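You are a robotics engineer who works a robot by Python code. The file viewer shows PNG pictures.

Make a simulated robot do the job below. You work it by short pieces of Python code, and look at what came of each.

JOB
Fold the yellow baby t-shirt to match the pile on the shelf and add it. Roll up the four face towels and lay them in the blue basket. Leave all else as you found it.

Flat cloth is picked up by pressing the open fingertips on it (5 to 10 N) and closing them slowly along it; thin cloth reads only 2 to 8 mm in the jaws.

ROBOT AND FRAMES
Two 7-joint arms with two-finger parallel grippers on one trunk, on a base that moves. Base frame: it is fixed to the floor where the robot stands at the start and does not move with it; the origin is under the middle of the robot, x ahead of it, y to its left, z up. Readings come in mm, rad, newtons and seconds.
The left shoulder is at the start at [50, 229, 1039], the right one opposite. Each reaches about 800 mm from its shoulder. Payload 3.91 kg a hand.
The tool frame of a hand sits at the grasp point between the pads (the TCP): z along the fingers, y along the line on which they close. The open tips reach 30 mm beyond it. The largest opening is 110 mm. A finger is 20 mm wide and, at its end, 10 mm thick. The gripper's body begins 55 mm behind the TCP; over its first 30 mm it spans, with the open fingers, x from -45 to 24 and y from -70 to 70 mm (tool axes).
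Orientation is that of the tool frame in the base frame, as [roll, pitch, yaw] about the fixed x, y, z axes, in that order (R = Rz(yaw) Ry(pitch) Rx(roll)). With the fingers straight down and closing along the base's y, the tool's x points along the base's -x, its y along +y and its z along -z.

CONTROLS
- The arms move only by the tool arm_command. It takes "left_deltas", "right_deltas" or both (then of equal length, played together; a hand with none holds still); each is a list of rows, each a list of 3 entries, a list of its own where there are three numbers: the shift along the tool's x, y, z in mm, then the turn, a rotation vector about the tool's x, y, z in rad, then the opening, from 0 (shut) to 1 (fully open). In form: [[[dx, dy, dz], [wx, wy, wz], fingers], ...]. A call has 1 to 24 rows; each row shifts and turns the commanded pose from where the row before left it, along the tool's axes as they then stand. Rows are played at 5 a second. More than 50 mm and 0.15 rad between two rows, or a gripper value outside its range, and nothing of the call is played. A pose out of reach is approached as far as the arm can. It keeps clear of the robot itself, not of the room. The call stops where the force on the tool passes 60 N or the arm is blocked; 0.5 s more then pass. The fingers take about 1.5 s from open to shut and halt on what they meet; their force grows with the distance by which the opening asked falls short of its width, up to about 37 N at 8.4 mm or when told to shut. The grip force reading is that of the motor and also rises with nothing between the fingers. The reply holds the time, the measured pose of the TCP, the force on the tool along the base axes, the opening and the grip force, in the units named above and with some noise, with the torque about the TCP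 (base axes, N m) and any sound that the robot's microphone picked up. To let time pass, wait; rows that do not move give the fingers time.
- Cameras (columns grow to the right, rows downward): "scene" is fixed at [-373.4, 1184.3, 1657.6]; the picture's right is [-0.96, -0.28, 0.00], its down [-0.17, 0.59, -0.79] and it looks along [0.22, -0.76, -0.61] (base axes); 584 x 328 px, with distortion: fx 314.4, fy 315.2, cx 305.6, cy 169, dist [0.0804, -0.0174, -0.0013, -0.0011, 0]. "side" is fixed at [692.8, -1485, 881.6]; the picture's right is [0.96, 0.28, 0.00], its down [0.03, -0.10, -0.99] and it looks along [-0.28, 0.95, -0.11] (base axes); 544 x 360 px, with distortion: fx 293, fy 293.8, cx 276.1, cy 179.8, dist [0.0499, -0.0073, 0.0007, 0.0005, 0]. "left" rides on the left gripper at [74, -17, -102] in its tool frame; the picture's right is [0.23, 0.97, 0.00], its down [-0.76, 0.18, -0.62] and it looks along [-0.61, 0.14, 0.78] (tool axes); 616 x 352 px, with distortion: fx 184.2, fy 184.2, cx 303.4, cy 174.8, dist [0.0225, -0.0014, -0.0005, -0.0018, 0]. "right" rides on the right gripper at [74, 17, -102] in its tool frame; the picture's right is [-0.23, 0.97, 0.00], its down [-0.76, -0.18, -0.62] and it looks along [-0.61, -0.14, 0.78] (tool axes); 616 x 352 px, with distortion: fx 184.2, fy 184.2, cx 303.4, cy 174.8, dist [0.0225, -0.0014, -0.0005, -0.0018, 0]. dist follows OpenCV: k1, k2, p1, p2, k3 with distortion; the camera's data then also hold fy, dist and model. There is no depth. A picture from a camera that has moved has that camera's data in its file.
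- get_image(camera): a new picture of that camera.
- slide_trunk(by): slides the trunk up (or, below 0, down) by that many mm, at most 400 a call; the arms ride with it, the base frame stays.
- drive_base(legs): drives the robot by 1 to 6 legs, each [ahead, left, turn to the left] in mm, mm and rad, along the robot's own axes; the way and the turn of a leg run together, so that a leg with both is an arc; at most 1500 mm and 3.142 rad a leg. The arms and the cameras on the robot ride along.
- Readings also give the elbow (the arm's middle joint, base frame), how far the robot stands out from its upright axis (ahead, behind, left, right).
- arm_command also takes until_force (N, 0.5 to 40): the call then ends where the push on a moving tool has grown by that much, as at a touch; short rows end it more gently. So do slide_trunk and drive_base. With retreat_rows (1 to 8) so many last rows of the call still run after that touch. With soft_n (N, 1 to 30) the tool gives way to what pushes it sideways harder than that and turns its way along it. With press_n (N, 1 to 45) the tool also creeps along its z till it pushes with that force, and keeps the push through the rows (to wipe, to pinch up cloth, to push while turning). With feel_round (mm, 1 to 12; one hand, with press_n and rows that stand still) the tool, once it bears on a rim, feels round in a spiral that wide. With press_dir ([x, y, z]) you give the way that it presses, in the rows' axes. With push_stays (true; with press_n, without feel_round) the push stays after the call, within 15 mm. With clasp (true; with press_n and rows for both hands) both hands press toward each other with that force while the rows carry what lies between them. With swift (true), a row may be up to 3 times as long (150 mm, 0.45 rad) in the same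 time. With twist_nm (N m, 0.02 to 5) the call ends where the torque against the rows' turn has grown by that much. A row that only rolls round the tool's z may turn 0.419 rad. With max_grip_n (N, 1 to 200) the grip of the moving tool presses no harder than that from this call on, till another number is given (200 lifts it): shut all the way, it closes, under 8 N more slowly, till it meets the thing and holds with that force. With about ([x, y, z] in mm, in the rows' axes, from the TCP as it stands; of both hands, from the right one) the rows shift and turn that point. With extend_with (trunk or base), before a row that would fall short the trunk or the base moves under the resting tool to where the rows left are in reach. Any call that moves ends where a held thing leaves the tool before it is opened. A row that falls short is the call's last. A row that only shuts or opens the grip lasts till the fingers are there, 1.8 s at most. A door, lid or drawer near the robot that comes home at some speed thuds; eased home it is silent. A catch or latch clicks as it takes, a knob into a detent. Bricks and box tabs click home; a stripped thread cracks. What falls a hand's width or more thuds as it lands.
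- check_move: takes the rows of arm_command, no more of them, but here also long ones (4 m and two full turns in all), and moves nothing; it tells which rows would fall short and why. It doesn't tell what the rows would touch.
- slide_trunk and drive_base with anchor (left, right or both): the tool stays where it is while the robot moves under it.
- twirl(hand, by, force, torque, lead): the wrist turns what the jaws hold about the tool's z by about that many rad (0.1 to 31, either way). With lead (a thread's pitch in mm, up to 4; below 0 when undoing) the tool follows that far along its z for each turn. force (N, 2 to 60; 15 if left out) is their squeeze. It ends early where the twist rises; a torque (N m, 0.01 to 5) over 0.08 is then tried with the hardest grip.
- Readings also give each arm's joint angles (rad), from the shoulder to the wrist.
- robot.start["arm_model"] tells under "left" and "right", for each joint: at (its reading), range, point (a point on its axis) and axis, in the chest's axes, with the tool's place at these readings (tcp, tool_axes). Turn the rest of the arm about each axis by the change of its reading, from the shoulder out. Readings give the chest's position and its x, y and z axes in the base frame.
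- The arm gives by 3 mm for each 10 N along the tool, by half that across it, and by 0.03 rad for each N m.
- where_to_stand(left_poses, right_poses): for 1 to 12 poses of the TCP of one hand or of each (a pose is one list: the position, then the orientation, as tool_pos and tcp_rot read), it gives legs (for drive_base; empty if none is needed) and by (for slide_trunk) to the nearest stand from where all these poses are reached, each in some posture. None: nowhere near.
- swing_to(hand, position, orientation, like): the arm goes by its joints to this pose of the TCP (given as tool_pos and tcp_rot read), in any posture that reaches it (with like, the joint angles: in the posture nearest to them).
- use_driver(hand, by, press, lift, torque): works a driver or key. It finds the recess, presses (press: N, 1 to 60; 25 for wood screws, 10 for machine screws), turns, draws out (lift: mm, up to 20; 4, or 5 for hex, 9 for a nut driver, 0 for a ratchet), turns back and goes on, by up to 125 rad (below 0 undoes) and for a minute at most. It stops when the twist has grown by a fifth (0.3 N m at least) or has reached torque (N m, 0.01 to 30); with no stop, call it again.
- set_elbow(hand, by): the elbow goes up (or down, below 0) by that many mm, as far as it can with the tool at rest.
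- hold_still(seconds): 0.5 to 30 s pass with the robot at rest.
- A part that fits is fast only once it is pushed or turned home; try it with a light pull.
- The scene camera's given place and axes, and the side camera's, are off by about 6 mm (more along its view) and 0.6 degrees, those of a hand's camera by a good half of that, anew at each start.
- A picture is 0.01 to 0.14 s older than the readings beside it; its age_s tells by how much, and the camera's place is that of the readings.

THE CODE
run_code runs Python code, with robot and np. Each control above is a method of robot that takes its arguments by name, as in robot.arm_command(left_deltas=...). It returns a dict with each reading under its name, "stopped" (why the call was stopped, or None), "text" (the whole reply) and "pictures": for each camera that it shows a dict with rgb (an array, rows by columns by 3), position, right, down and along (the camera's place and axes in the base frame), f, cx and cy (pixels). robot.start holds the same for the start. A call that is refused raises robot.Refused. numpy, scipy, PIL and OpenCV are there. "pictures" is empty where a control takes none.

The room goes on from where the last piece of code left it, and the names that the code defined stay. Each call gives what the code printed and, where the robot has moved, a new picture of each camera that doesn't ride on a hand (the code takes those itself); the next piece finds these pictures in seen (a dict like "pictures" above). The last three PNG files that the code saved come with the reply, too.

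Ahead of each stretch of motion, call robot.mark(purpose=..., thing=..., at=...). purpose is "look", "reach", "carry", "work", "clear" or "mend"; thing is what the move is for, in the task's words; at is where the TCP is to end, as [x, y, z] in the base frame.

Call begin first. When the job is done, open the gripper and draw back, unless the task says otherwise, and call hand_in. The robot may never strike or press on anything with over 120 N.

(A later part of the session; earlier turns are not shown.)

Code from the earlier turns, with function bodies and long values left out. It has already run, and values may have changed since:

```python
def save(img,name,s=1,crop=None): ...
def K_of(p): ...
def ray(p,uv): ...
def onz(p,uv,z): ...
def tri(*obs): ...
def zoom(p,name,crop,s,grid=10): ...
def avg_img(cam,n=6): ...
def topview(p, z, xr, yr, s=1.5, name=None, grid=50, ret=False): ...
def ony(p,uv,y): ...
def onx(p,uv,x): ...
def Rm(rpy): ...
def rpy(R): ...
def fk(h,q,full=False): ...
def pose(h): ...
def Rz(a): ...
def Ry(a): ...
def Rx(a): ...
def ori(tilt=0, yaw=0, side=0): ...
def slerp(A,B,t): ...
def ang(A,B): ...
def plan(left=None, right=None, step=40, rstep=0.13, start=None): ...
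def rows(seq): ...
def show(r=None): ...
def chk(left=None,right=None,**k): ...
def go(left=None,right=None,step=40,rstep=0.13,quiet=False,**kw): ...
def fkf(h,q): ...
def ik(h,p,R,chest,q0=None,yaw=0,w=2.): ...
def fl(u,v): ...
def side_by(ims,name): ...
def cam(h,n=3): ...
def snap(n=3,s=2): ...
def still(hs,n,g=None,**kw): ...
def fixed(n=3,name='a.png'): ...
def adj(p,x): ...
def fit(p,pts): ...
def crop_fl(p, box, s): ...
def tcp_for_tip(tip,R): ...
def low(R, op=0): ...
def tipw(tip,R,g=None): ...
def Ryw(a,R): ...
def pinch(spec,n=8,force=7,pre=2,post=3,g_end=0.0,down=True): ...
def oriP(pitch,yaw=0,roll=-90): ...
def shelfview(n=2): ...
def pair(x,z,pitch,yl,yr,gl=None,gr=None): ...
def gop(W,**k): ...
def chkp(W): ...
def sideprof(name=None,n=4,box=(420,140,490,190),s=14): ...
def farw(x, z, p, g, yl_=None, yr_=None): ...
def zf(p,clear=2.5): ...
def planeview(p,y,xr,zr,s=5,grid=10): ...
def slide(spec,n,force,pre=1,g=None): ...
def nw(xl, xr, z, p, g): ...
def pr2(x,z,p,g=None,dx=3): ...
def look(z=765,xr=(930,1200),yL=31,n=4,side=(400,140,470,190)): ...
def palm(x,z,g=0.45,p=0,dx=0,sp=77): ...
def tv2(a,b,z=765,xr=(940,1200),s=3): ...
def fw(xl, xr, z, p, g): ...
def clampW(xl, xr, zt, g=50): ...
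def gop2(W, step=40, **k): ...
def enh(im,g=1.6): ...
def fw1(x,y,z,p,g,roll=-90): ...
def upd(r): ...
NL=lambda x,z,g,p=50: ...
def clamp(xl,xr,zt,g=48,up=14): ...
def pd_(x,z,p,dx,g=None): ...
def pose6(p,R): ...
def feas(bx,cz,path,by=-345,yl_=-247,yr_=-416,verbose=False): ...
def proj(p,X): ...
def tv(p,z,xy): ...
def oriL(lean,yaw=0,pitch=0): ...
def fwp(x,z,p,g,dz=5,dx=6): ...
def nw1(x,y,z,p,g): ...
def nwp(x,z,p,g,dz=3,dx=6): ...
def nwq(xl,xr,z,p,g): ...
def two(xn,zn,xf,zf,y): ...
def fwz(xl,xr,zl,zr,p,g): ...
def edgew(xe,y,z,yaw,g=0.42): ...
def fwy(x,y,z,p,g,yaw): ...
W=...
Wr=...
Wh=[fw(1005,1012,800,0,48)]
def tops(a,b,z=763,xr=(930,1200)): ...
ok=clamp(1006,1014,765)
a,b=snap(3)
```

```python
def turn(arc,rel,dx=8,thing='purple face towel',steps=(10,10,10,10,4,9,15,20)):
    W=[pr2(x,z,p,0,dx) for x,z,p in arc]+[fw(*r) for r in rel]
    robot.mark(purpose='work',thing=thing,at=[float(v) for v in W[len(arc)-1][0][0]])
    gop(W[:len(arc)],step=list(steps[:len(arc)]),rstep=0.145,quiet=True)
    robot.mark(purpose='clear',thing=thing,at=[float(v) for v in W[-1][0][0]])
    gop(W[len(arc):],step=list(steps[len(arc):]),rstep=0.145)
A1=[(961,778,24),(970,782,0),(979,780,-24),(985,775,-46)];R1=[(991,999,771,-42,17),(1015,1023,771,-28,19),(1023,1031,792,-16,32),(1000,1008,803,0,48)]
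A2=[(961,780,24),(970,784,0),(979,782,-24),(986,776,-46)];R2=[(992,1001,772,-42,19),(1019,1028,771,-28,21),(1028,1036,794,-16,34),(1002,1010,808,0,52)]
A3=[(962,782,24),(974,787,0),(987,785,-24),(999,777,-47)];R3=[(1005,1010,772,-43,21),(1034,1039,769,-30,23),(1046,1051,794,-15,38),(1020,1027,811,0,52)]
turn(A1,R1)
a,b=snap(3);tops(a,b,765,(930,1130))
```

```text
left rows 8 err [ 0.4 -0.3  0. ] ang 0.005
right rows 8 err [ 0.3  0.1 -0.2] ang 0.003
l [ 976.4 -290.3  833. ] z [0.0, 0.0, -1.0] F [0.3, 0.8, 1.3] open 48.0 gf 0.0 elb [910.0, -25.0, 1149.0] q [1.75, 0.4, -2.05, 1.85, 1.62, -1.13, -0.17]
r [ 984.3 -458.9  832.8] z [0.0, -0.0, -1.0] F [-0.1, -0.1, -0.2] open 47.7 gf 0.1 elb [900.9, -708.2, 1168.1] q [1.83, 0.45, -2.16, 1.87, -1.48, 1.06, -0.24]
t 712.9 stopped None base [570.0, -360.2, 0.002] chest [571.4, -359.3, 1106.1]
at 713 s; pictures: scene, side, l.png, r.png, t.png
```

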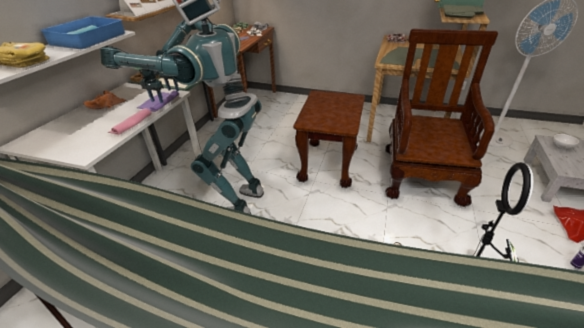

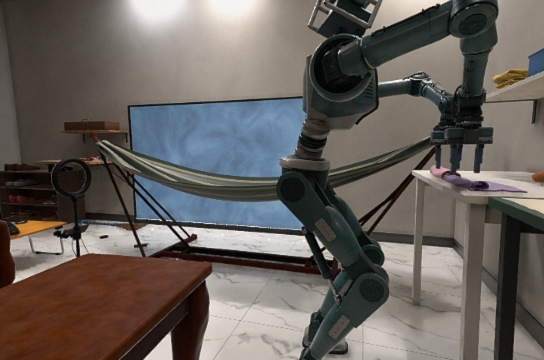

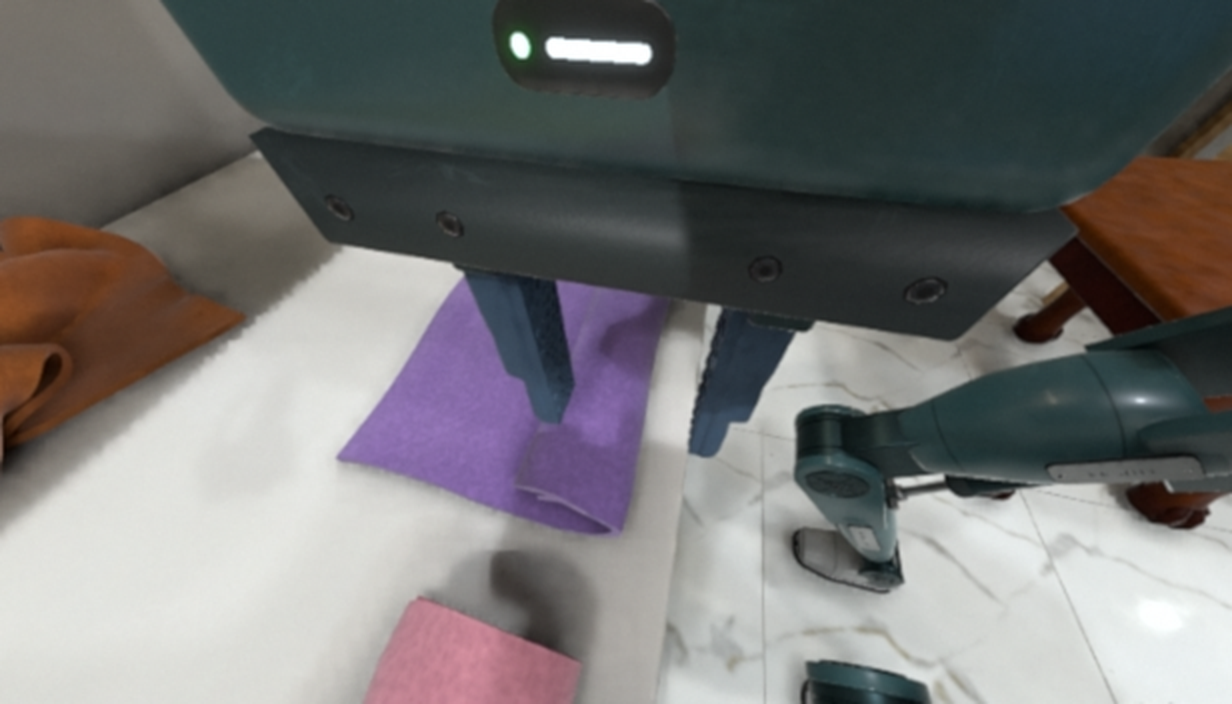

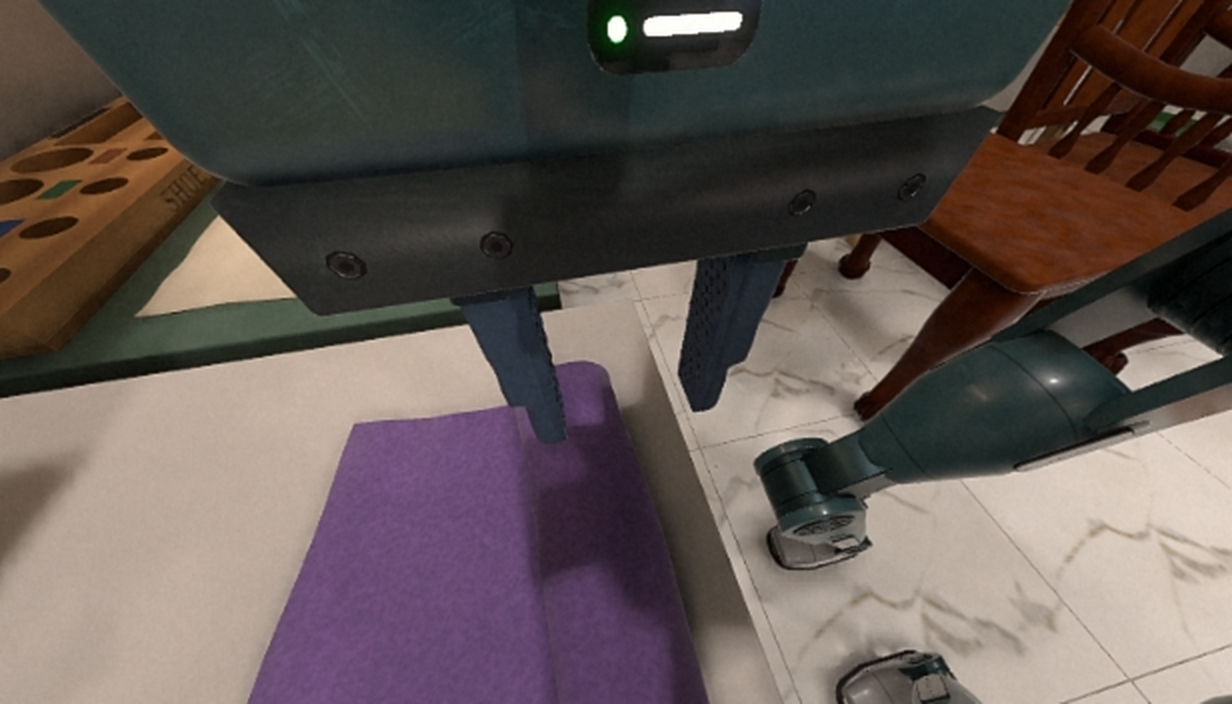

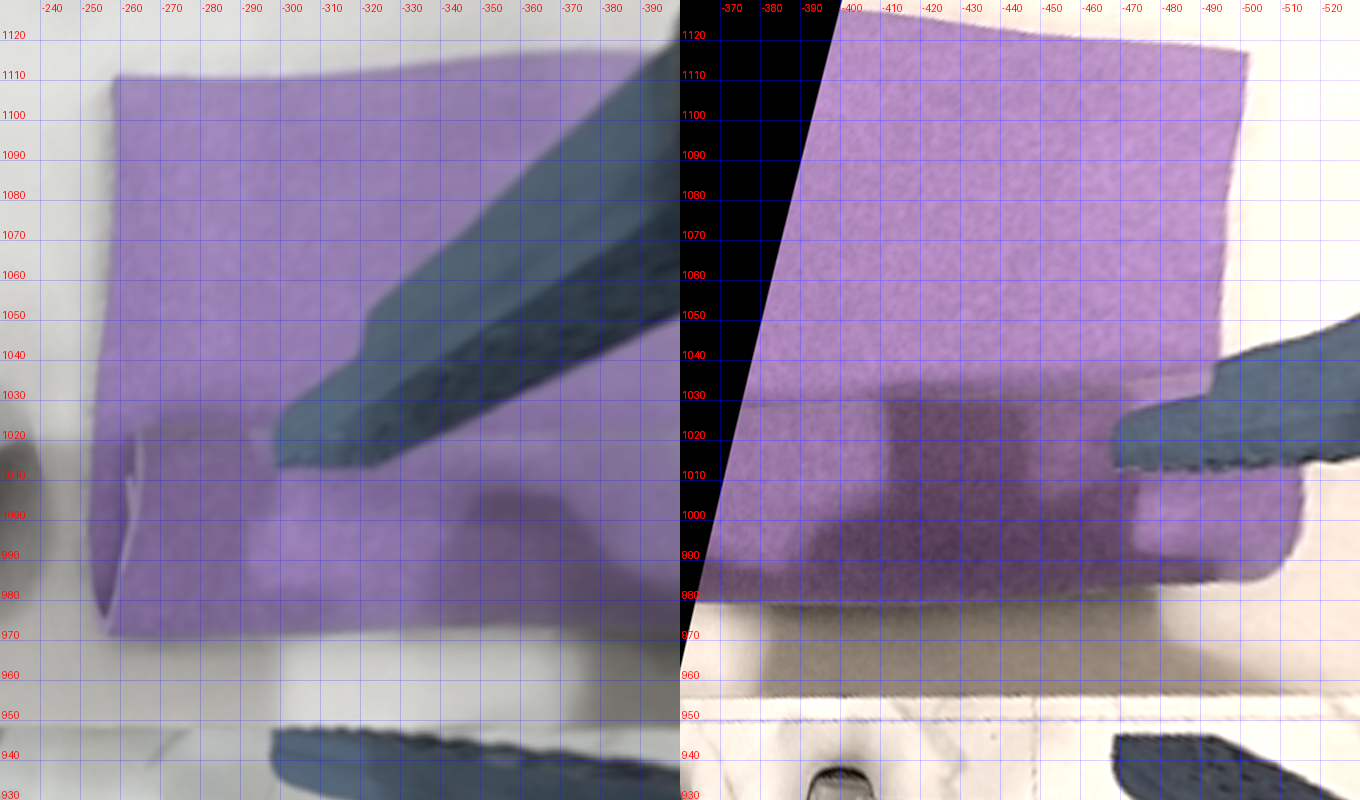

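```python
robot.mark(purpose='reach',thing='purple face towel',at=[930,-290,793])
ok=clamp(1002,1013,767.5,up=18);print(ok)
a,b=snap(3)
```

```text
clamp err [0.8 0.6]
l [ 929.3 -290.3  792.1] z [0.74, 0.0, -0.67] F [0.4, 0.3, 1.0] open 8.8 gf 34.3 elb [925.9, -79.0, 1081.1] q [1.53, 0.21, -2.32, 2.25, 0.37, -1.62, 0.81]
r [ 937.8 -459.   792.4] z [0.74, -0.0, -0.67] F [0.0, 0.6, 0.2] open 9.0 gf 37.2 elb [926.0, -650.9, 1112.1] q [1.64, 0.25, -2.45, 2.3, -2.8, 1.52, 0.89]
t 717.3 stopped None base [570.0, -360.2, 0.002] chest [571.4, -359.2, 1107.2]
True
at 717 s; pictures: scene, side, l.png, r.png
```

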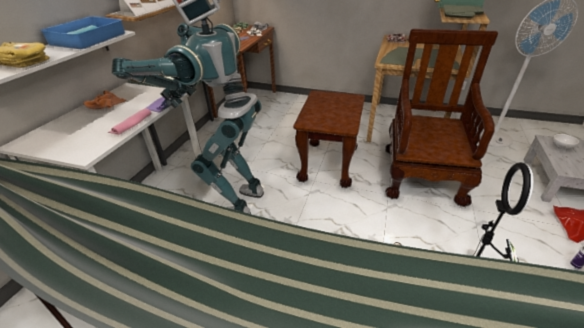

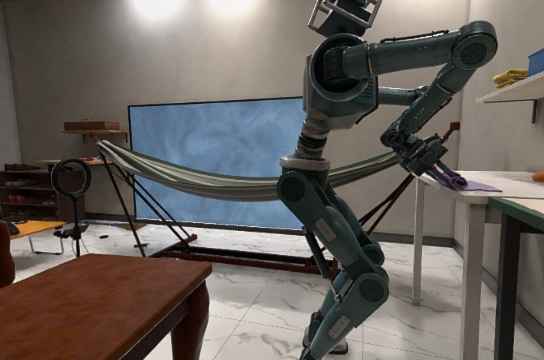

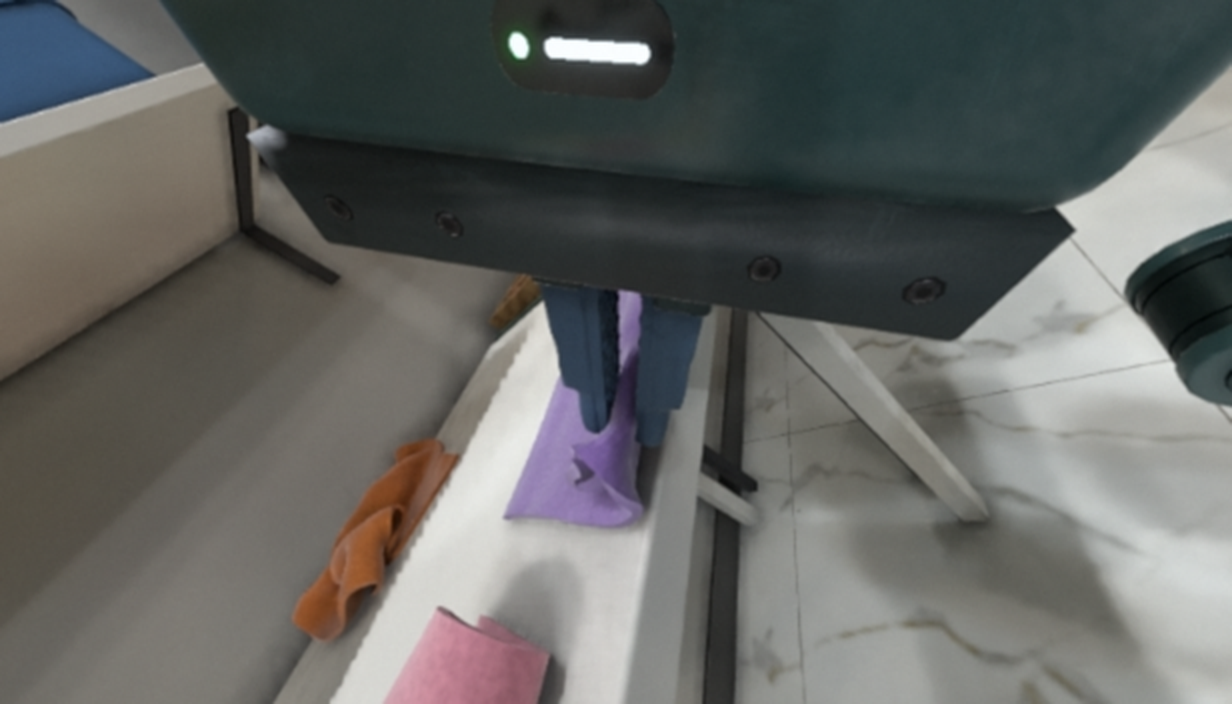

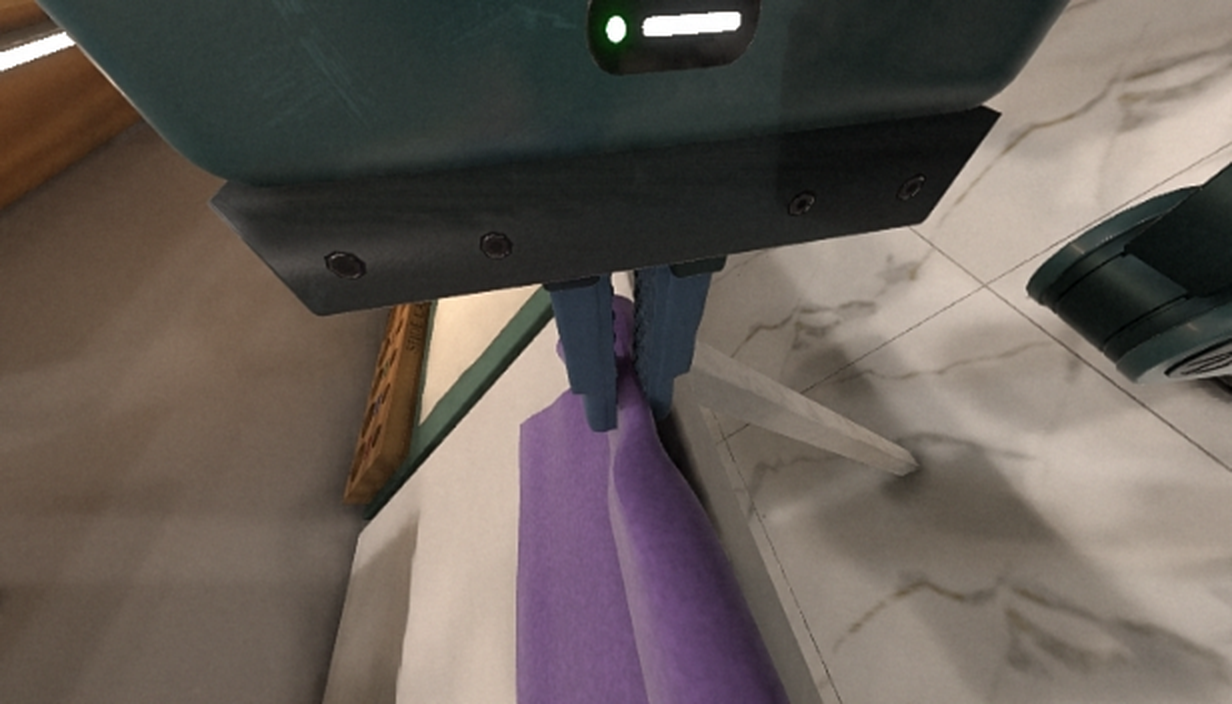

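```python
turn(A2,R2)
a,b=snap(3);tops(a,b,767,(930,1130))
```

```text
left rows 10 err [-1.1  0.8 -1.3] ang 0.005
right rows 10 err [ 1.1  0.1 -0.6] ang 0.003
l [ 974.9 -289.2  836.7] z [0.0, -0.0, -1.0] F [0.2, 0.6, 1.2] open 51.9 gf 0.1 elb [909.0, -26.2, 1157.9] q [1.78, 0.39, -2.08, 1.87, 1.64, -1.11, -0.16]
r [ 985.1 -458.9  837.4] z [-0.0, 0.0, -1.0] F [0.3, 0.0, -0.2] open 51.7 gf 0.0 elb [900.0, -704.0, 1181.1] q [1.87, 0.44, -2.2, 1.87, -1.43, 1.02, -0.26]
t 722.8 stopped None base [569.9, -360.2, 0.002] chest [571.7, -359.2, 1107.3]
at 723 s; pictures: scene, side, l.png, r.png, t.png
```

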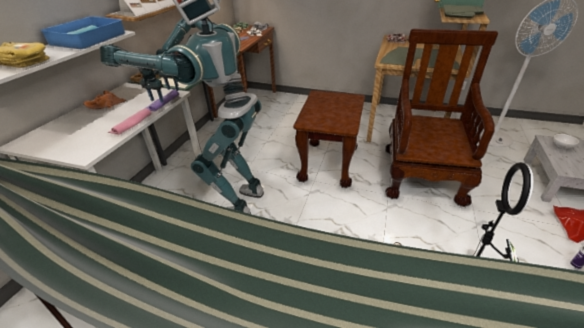

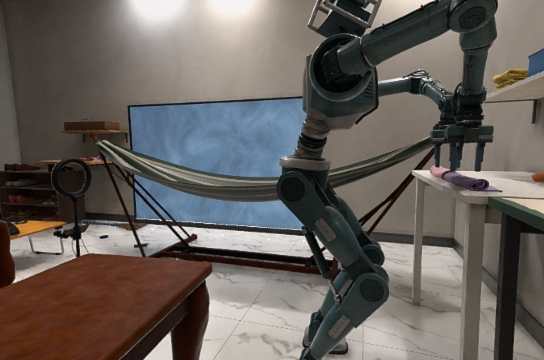

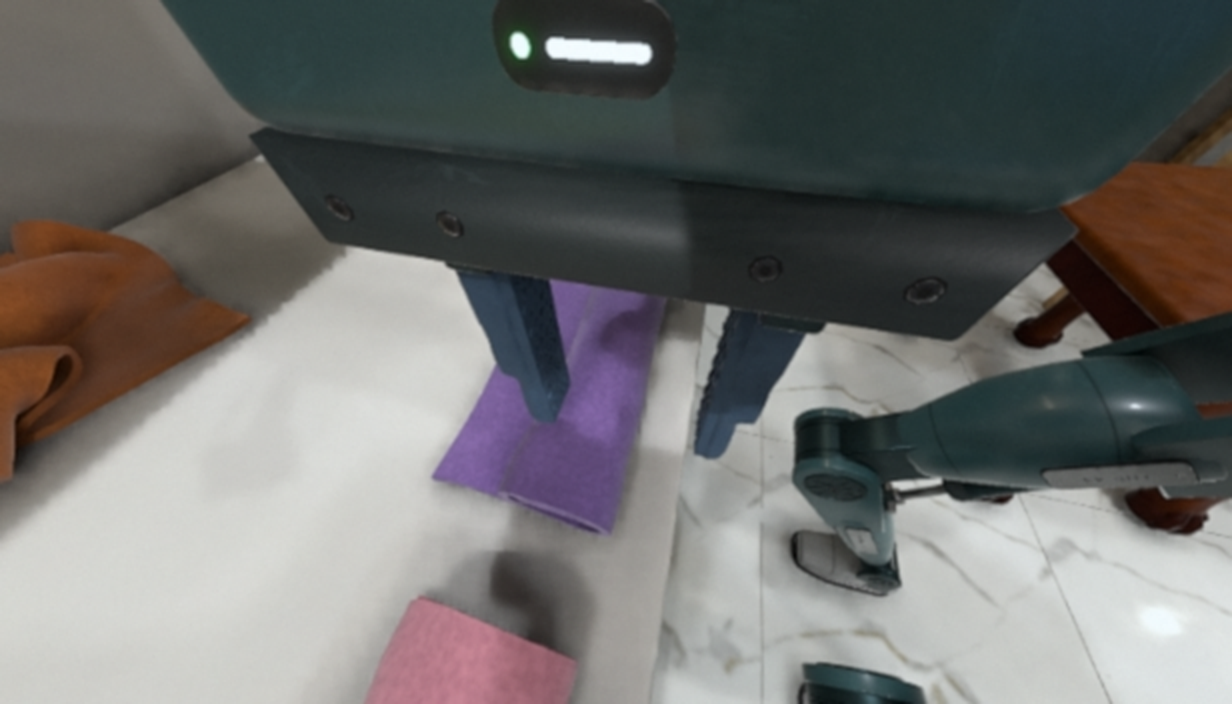

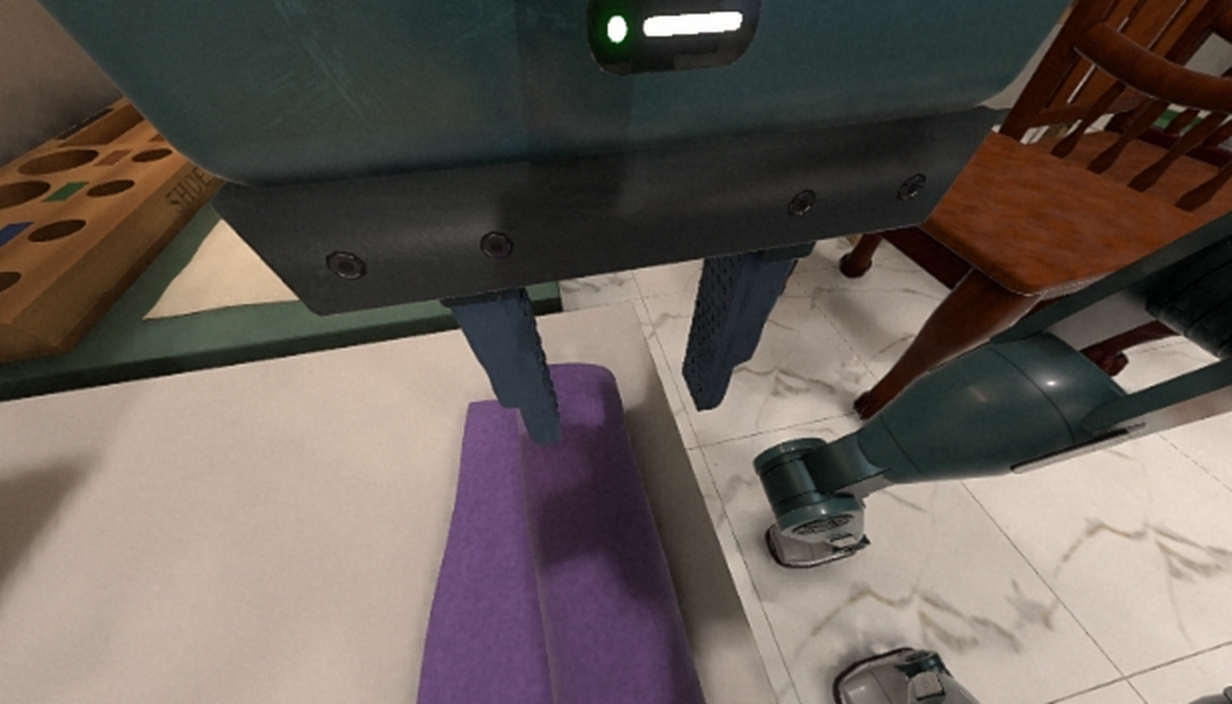

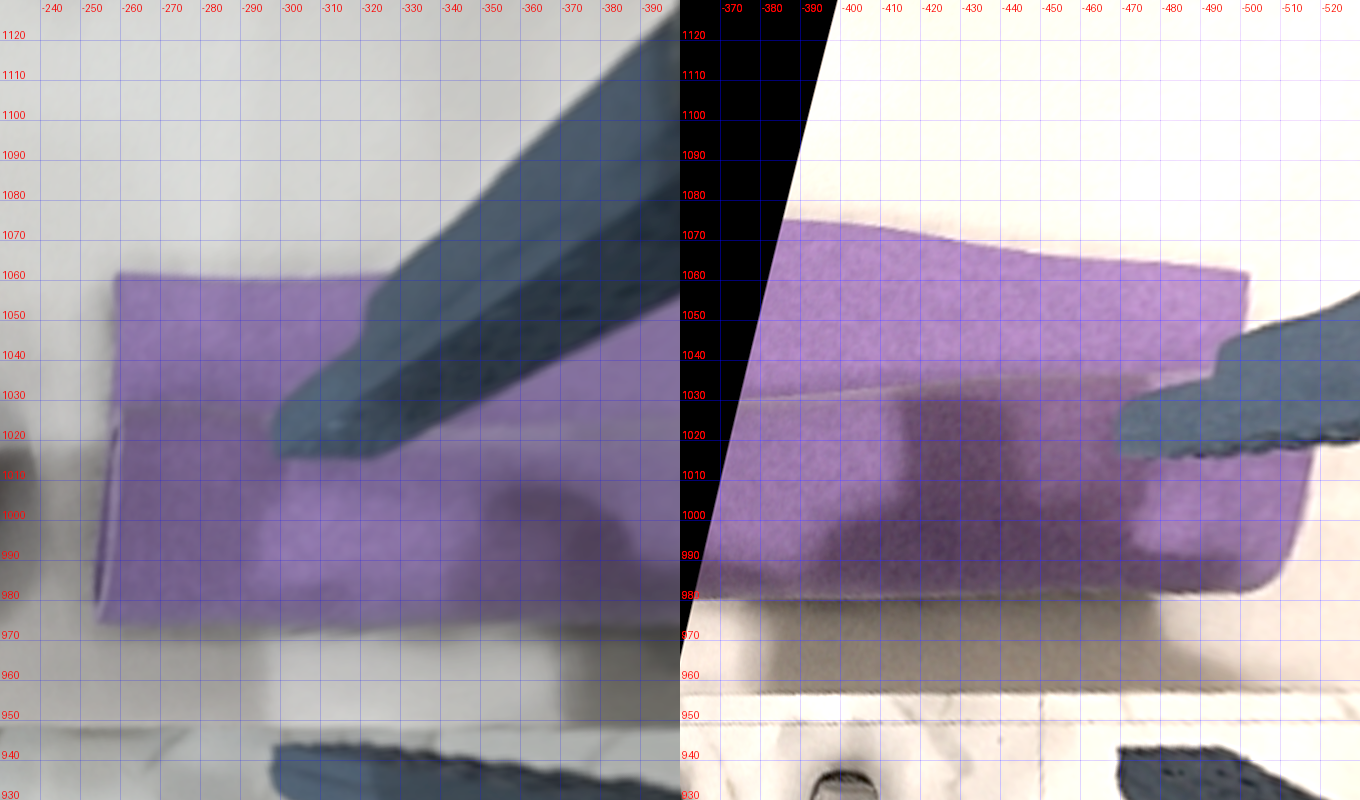

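```python
robot.mark(purpose='reach',thing='purple face towel',at=[930,-290,795])
ok=clamp(1007,1015,769.5,g=52,up=24);print(ok)
a,b=snap(3)
```

```text
clamp err [1.2 0.5]
l [ 930.7 -289.5  794.2] z [0.74, 0.0, -0.67] F [0.6, 0.0, 1.1] open 11.2 gf 37.0 elb [926.2, -76.1, 1084.0] q [1.54, 0.22, -2.32, 2.26, 0.37, -1.61, 0.8]
r [ 937.3 -459.1  794.6] z [0.74, 0.0, -0.67] F [0.1, 0.8, -0.2] open 11.7 gf 36.3 elb [925.0, -655.8, 1110.0] q [1.63, 0.26, -2.43, 2.3, -2.81, 1.53, 0.88]
t 727.5 stopped None base [569.9, -360.2, 0.002] chest [571.4, -359.2, 1107.8]
True
at 728 s; pictures: scene, side, l.png, r.png
```

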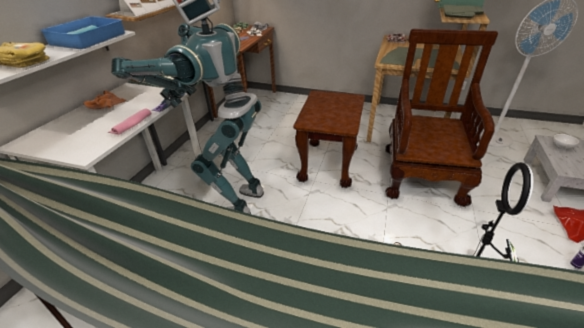

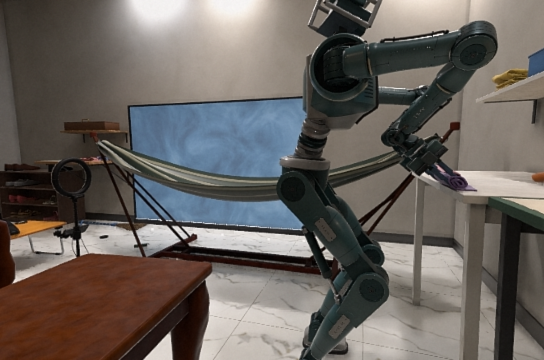

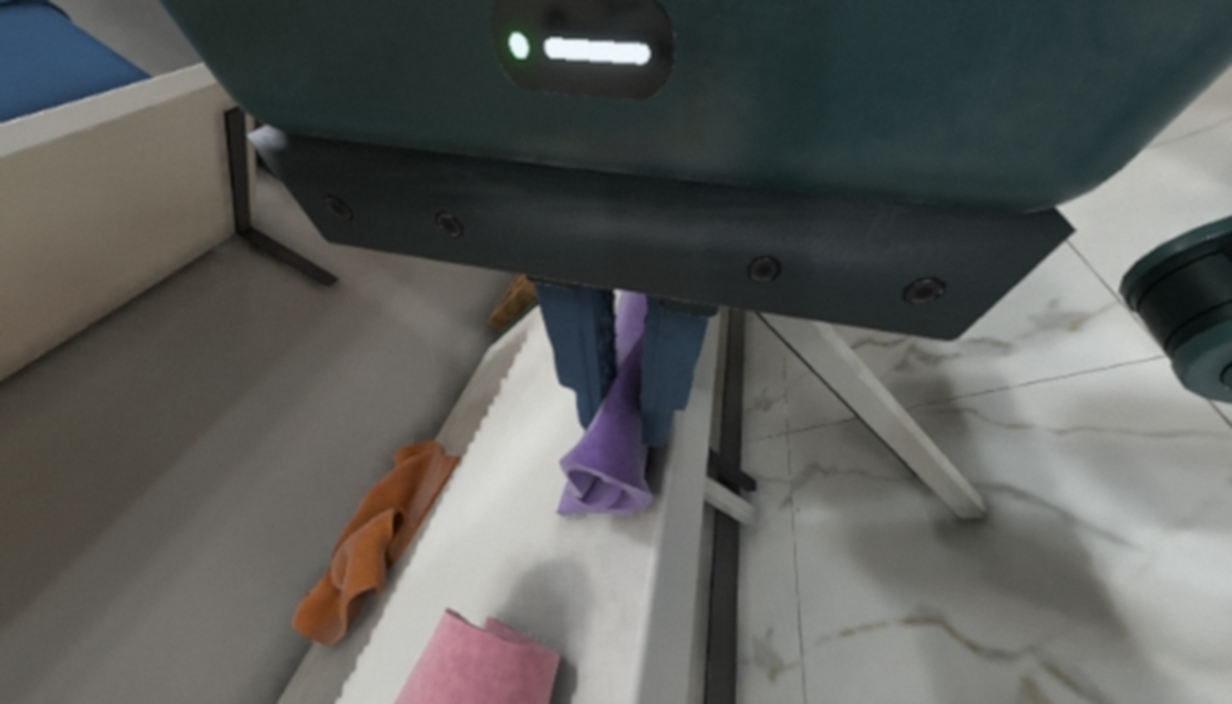

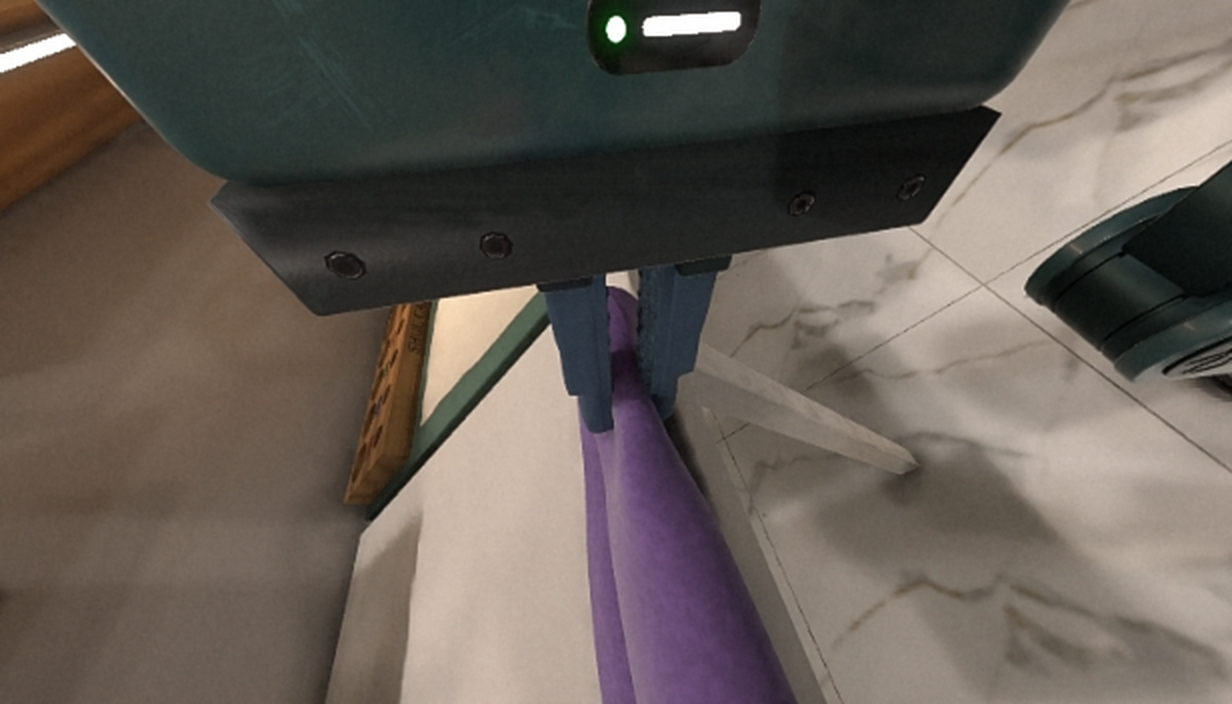

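```python
turn(A3,R3,dx=6)
a,b=snap(3);tops(a,b,770,(930,1130));sideprof('s.png')
```

```text
left rows 10 err [0.3 1.1 0.4] ang 0.006
right rows 10 err [ 0.4 -0.6  0.1] ang 0.004
l [ 994.3 -288.9  841.4] z [-0.0, -0.0, -1.0] F [0.1, 0.3, 1.1] open 52.6 gf 0.0 elb [910.1, -26.1, 1152.1] q [1.76, 0.4, -2.04, 1.79, 1.66, -1.15, -0.24]
r [1001.4 -459.6  841.1] z [0.0, -0.0, -1.0] F [-0.1, -0.3, 0.2] open 51.9 gf 0.0 elb [902.0, -702.0, 1178.2] q [1.86, 0.43, -2.18, 1.82, -1.41, 1.05, -0.31]
t 733.2 stopped None base [570.0, -360.2, 0.002] chest [571.3, -359.1, 1106.7]
at 733 s; pictures: scene, side, r.png, t.png, s.png
```

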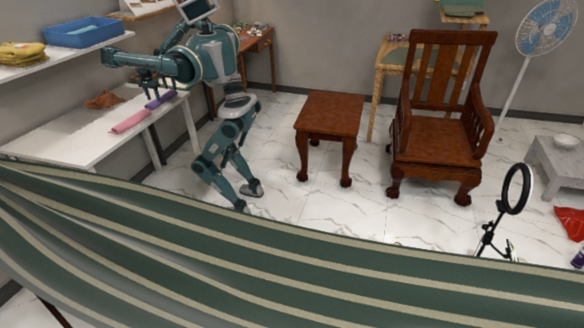

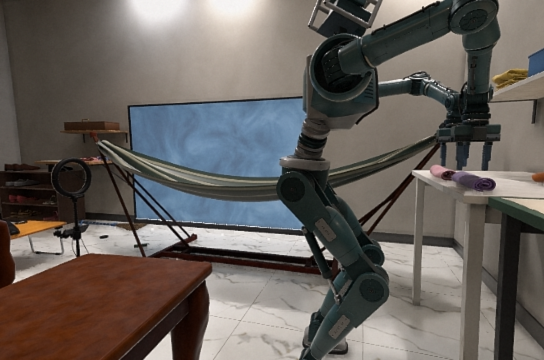

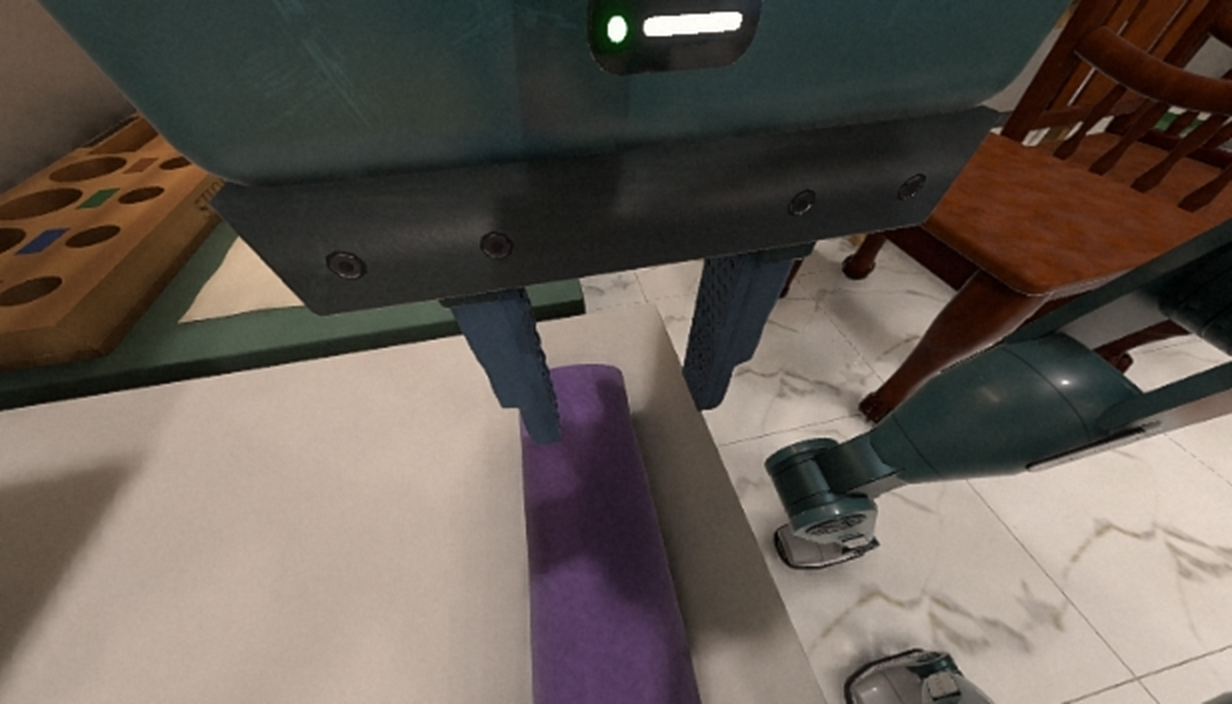

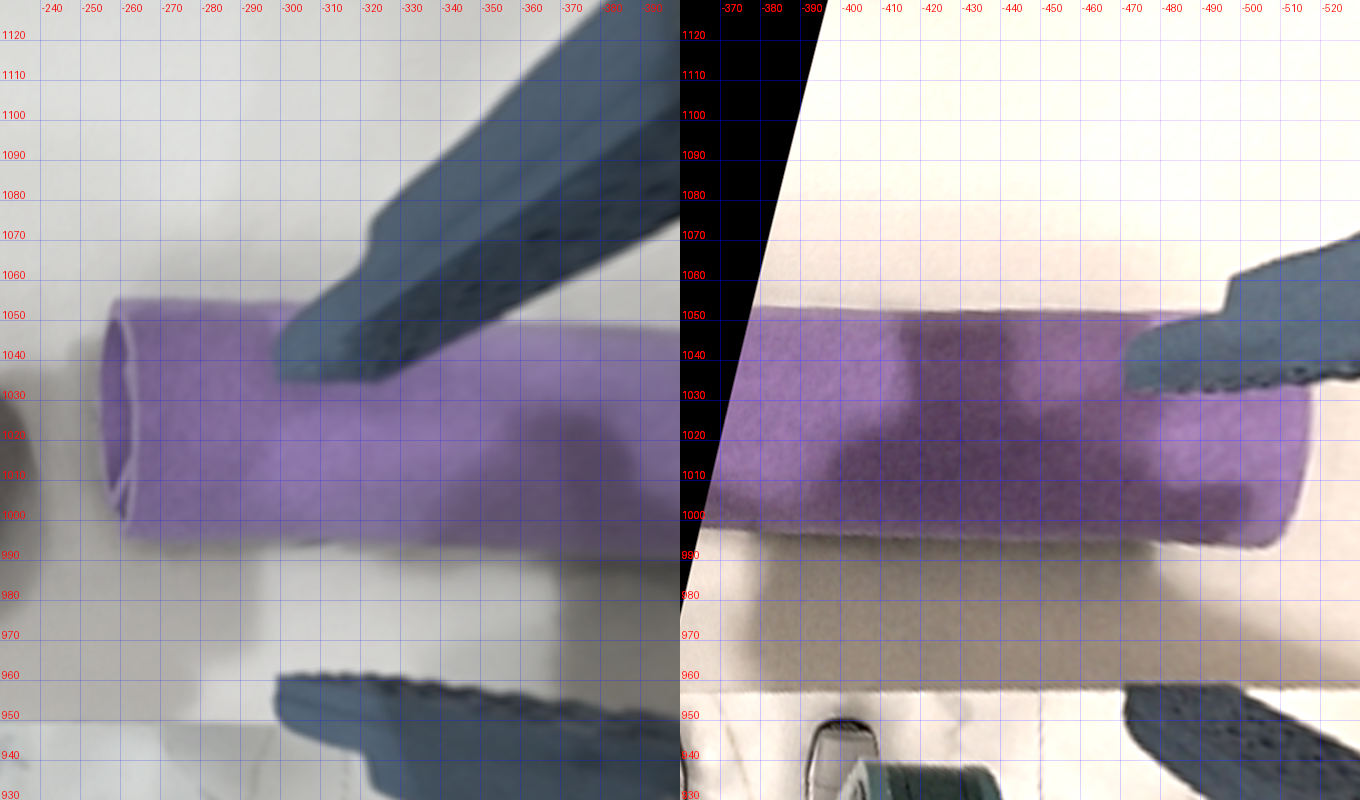

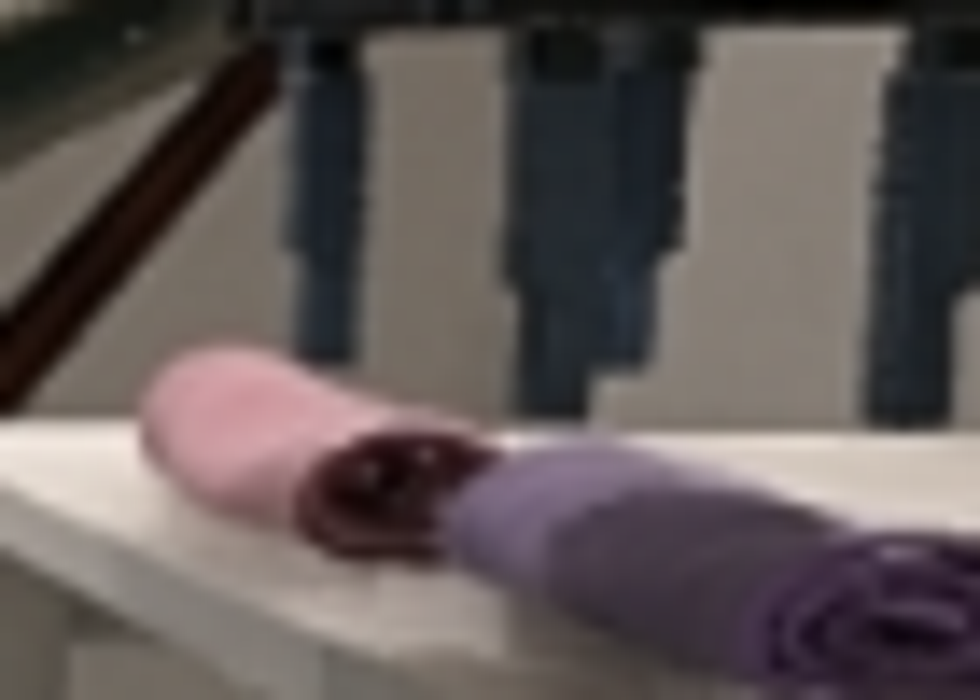

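```python
a,b=snap(6)
D=avg_img('side',10)
side_by([enh(crop_fl(a,(460,440,660,580),7),1.3),enh(planeview(D,-508,(960,1090),(740,810),s=6,grid=10),1.6)],'t.png')
```

```text
at 733 s; pictures: l.png, r.png, t.png
```

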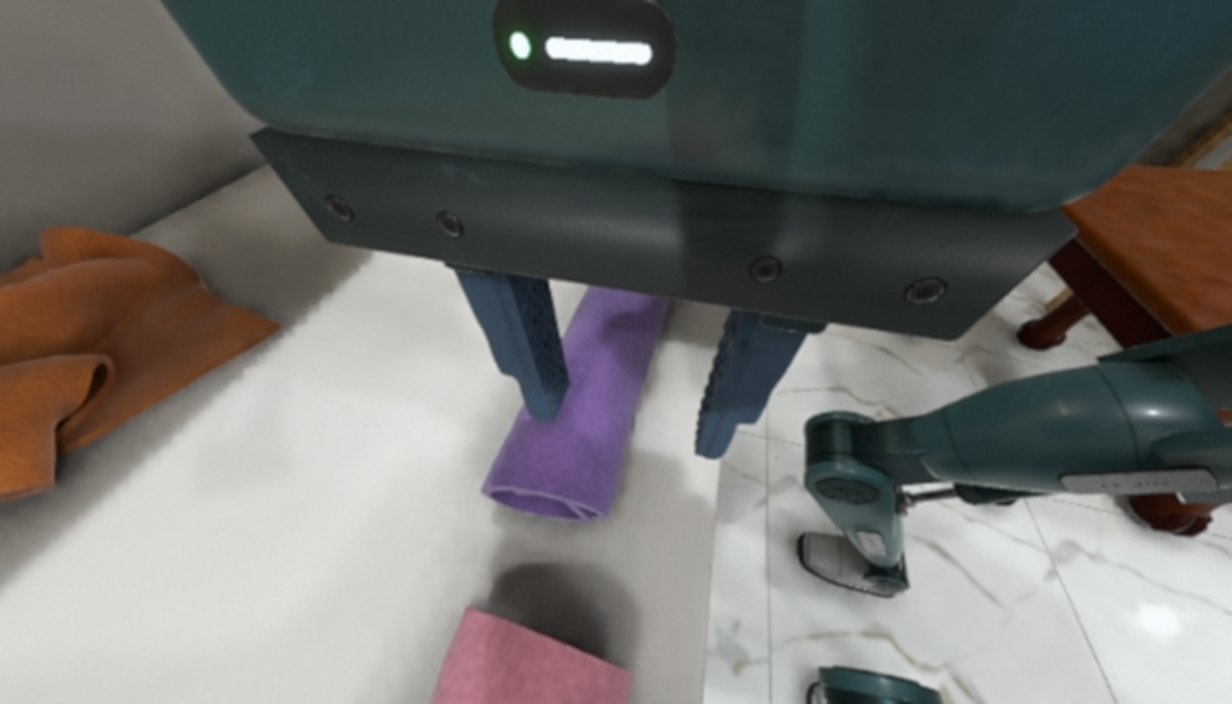

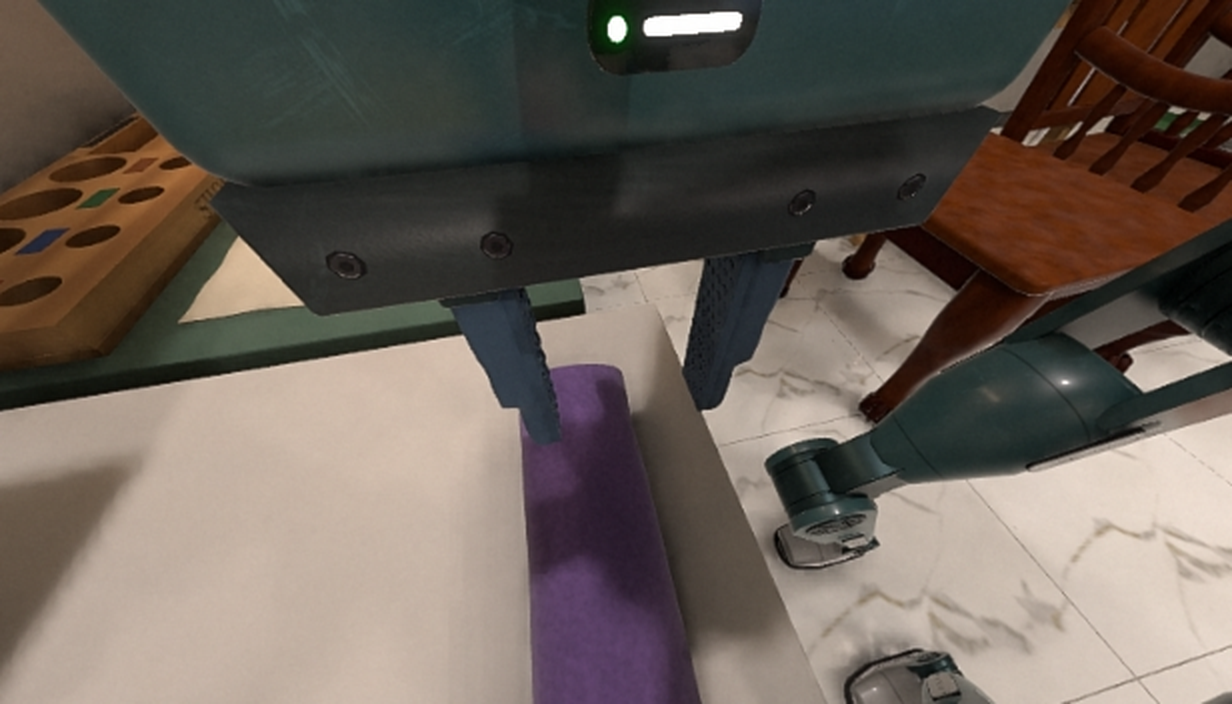

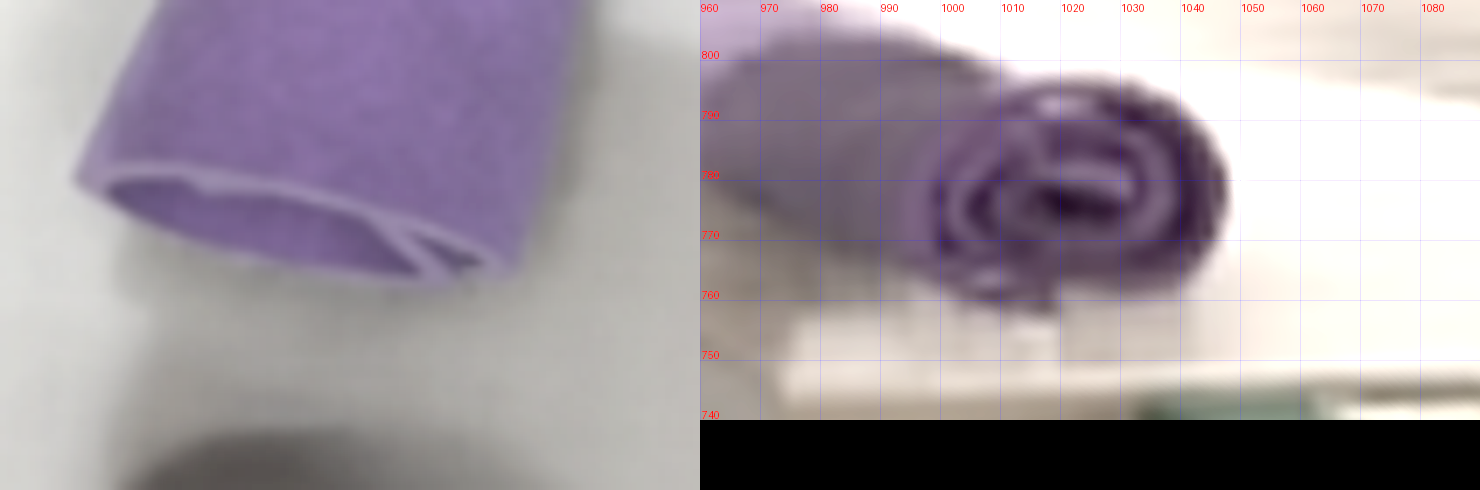

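```python
robot.mark(purpose='reach',thing='purple face towel',at=[930,-290,796])
ok=clamp(1026,1025.5,771,g=54,up=27);print(ok)
a,b=snap(3)
D=avg_img('side',6)
side_by([enh(crop_fl(a,(520,400,720,580),7),1.3),enh(planeview(D,-508,(900,1030),(735,815),s=6,grid=10),1.6)],'t.png')
```

```text
clamp err [0.7 0.7]
l [ 929.1 -290.3  796.1] z [0.74, 0.0, -0.67] F [0.5, 0.2, 1.3] open 8.8 gf 35.8 elb [927.0, -81.0, 1087.9] q [1.56, 0.2, -2.33, 2.26, 0.38, -1.61, 0.82]
r [ 937.8 -458.3  796.1] z [0.74, -0.0, -0.67] F [-0.1, 0.8, -0.4] open 13.2 gf 36.9 elb [924.0, -660.1, 1106.0] q [1.62, 0.28, -2.41, 2.3, -2.81, 1.54, 0.85]
t 738.2 stopped None base [569.9, -360.2, 0.002] chest [571.1, -359.2, 1106.7]
True
at 738 s; pictures: scene, side, l.png, r.png, t.png
```

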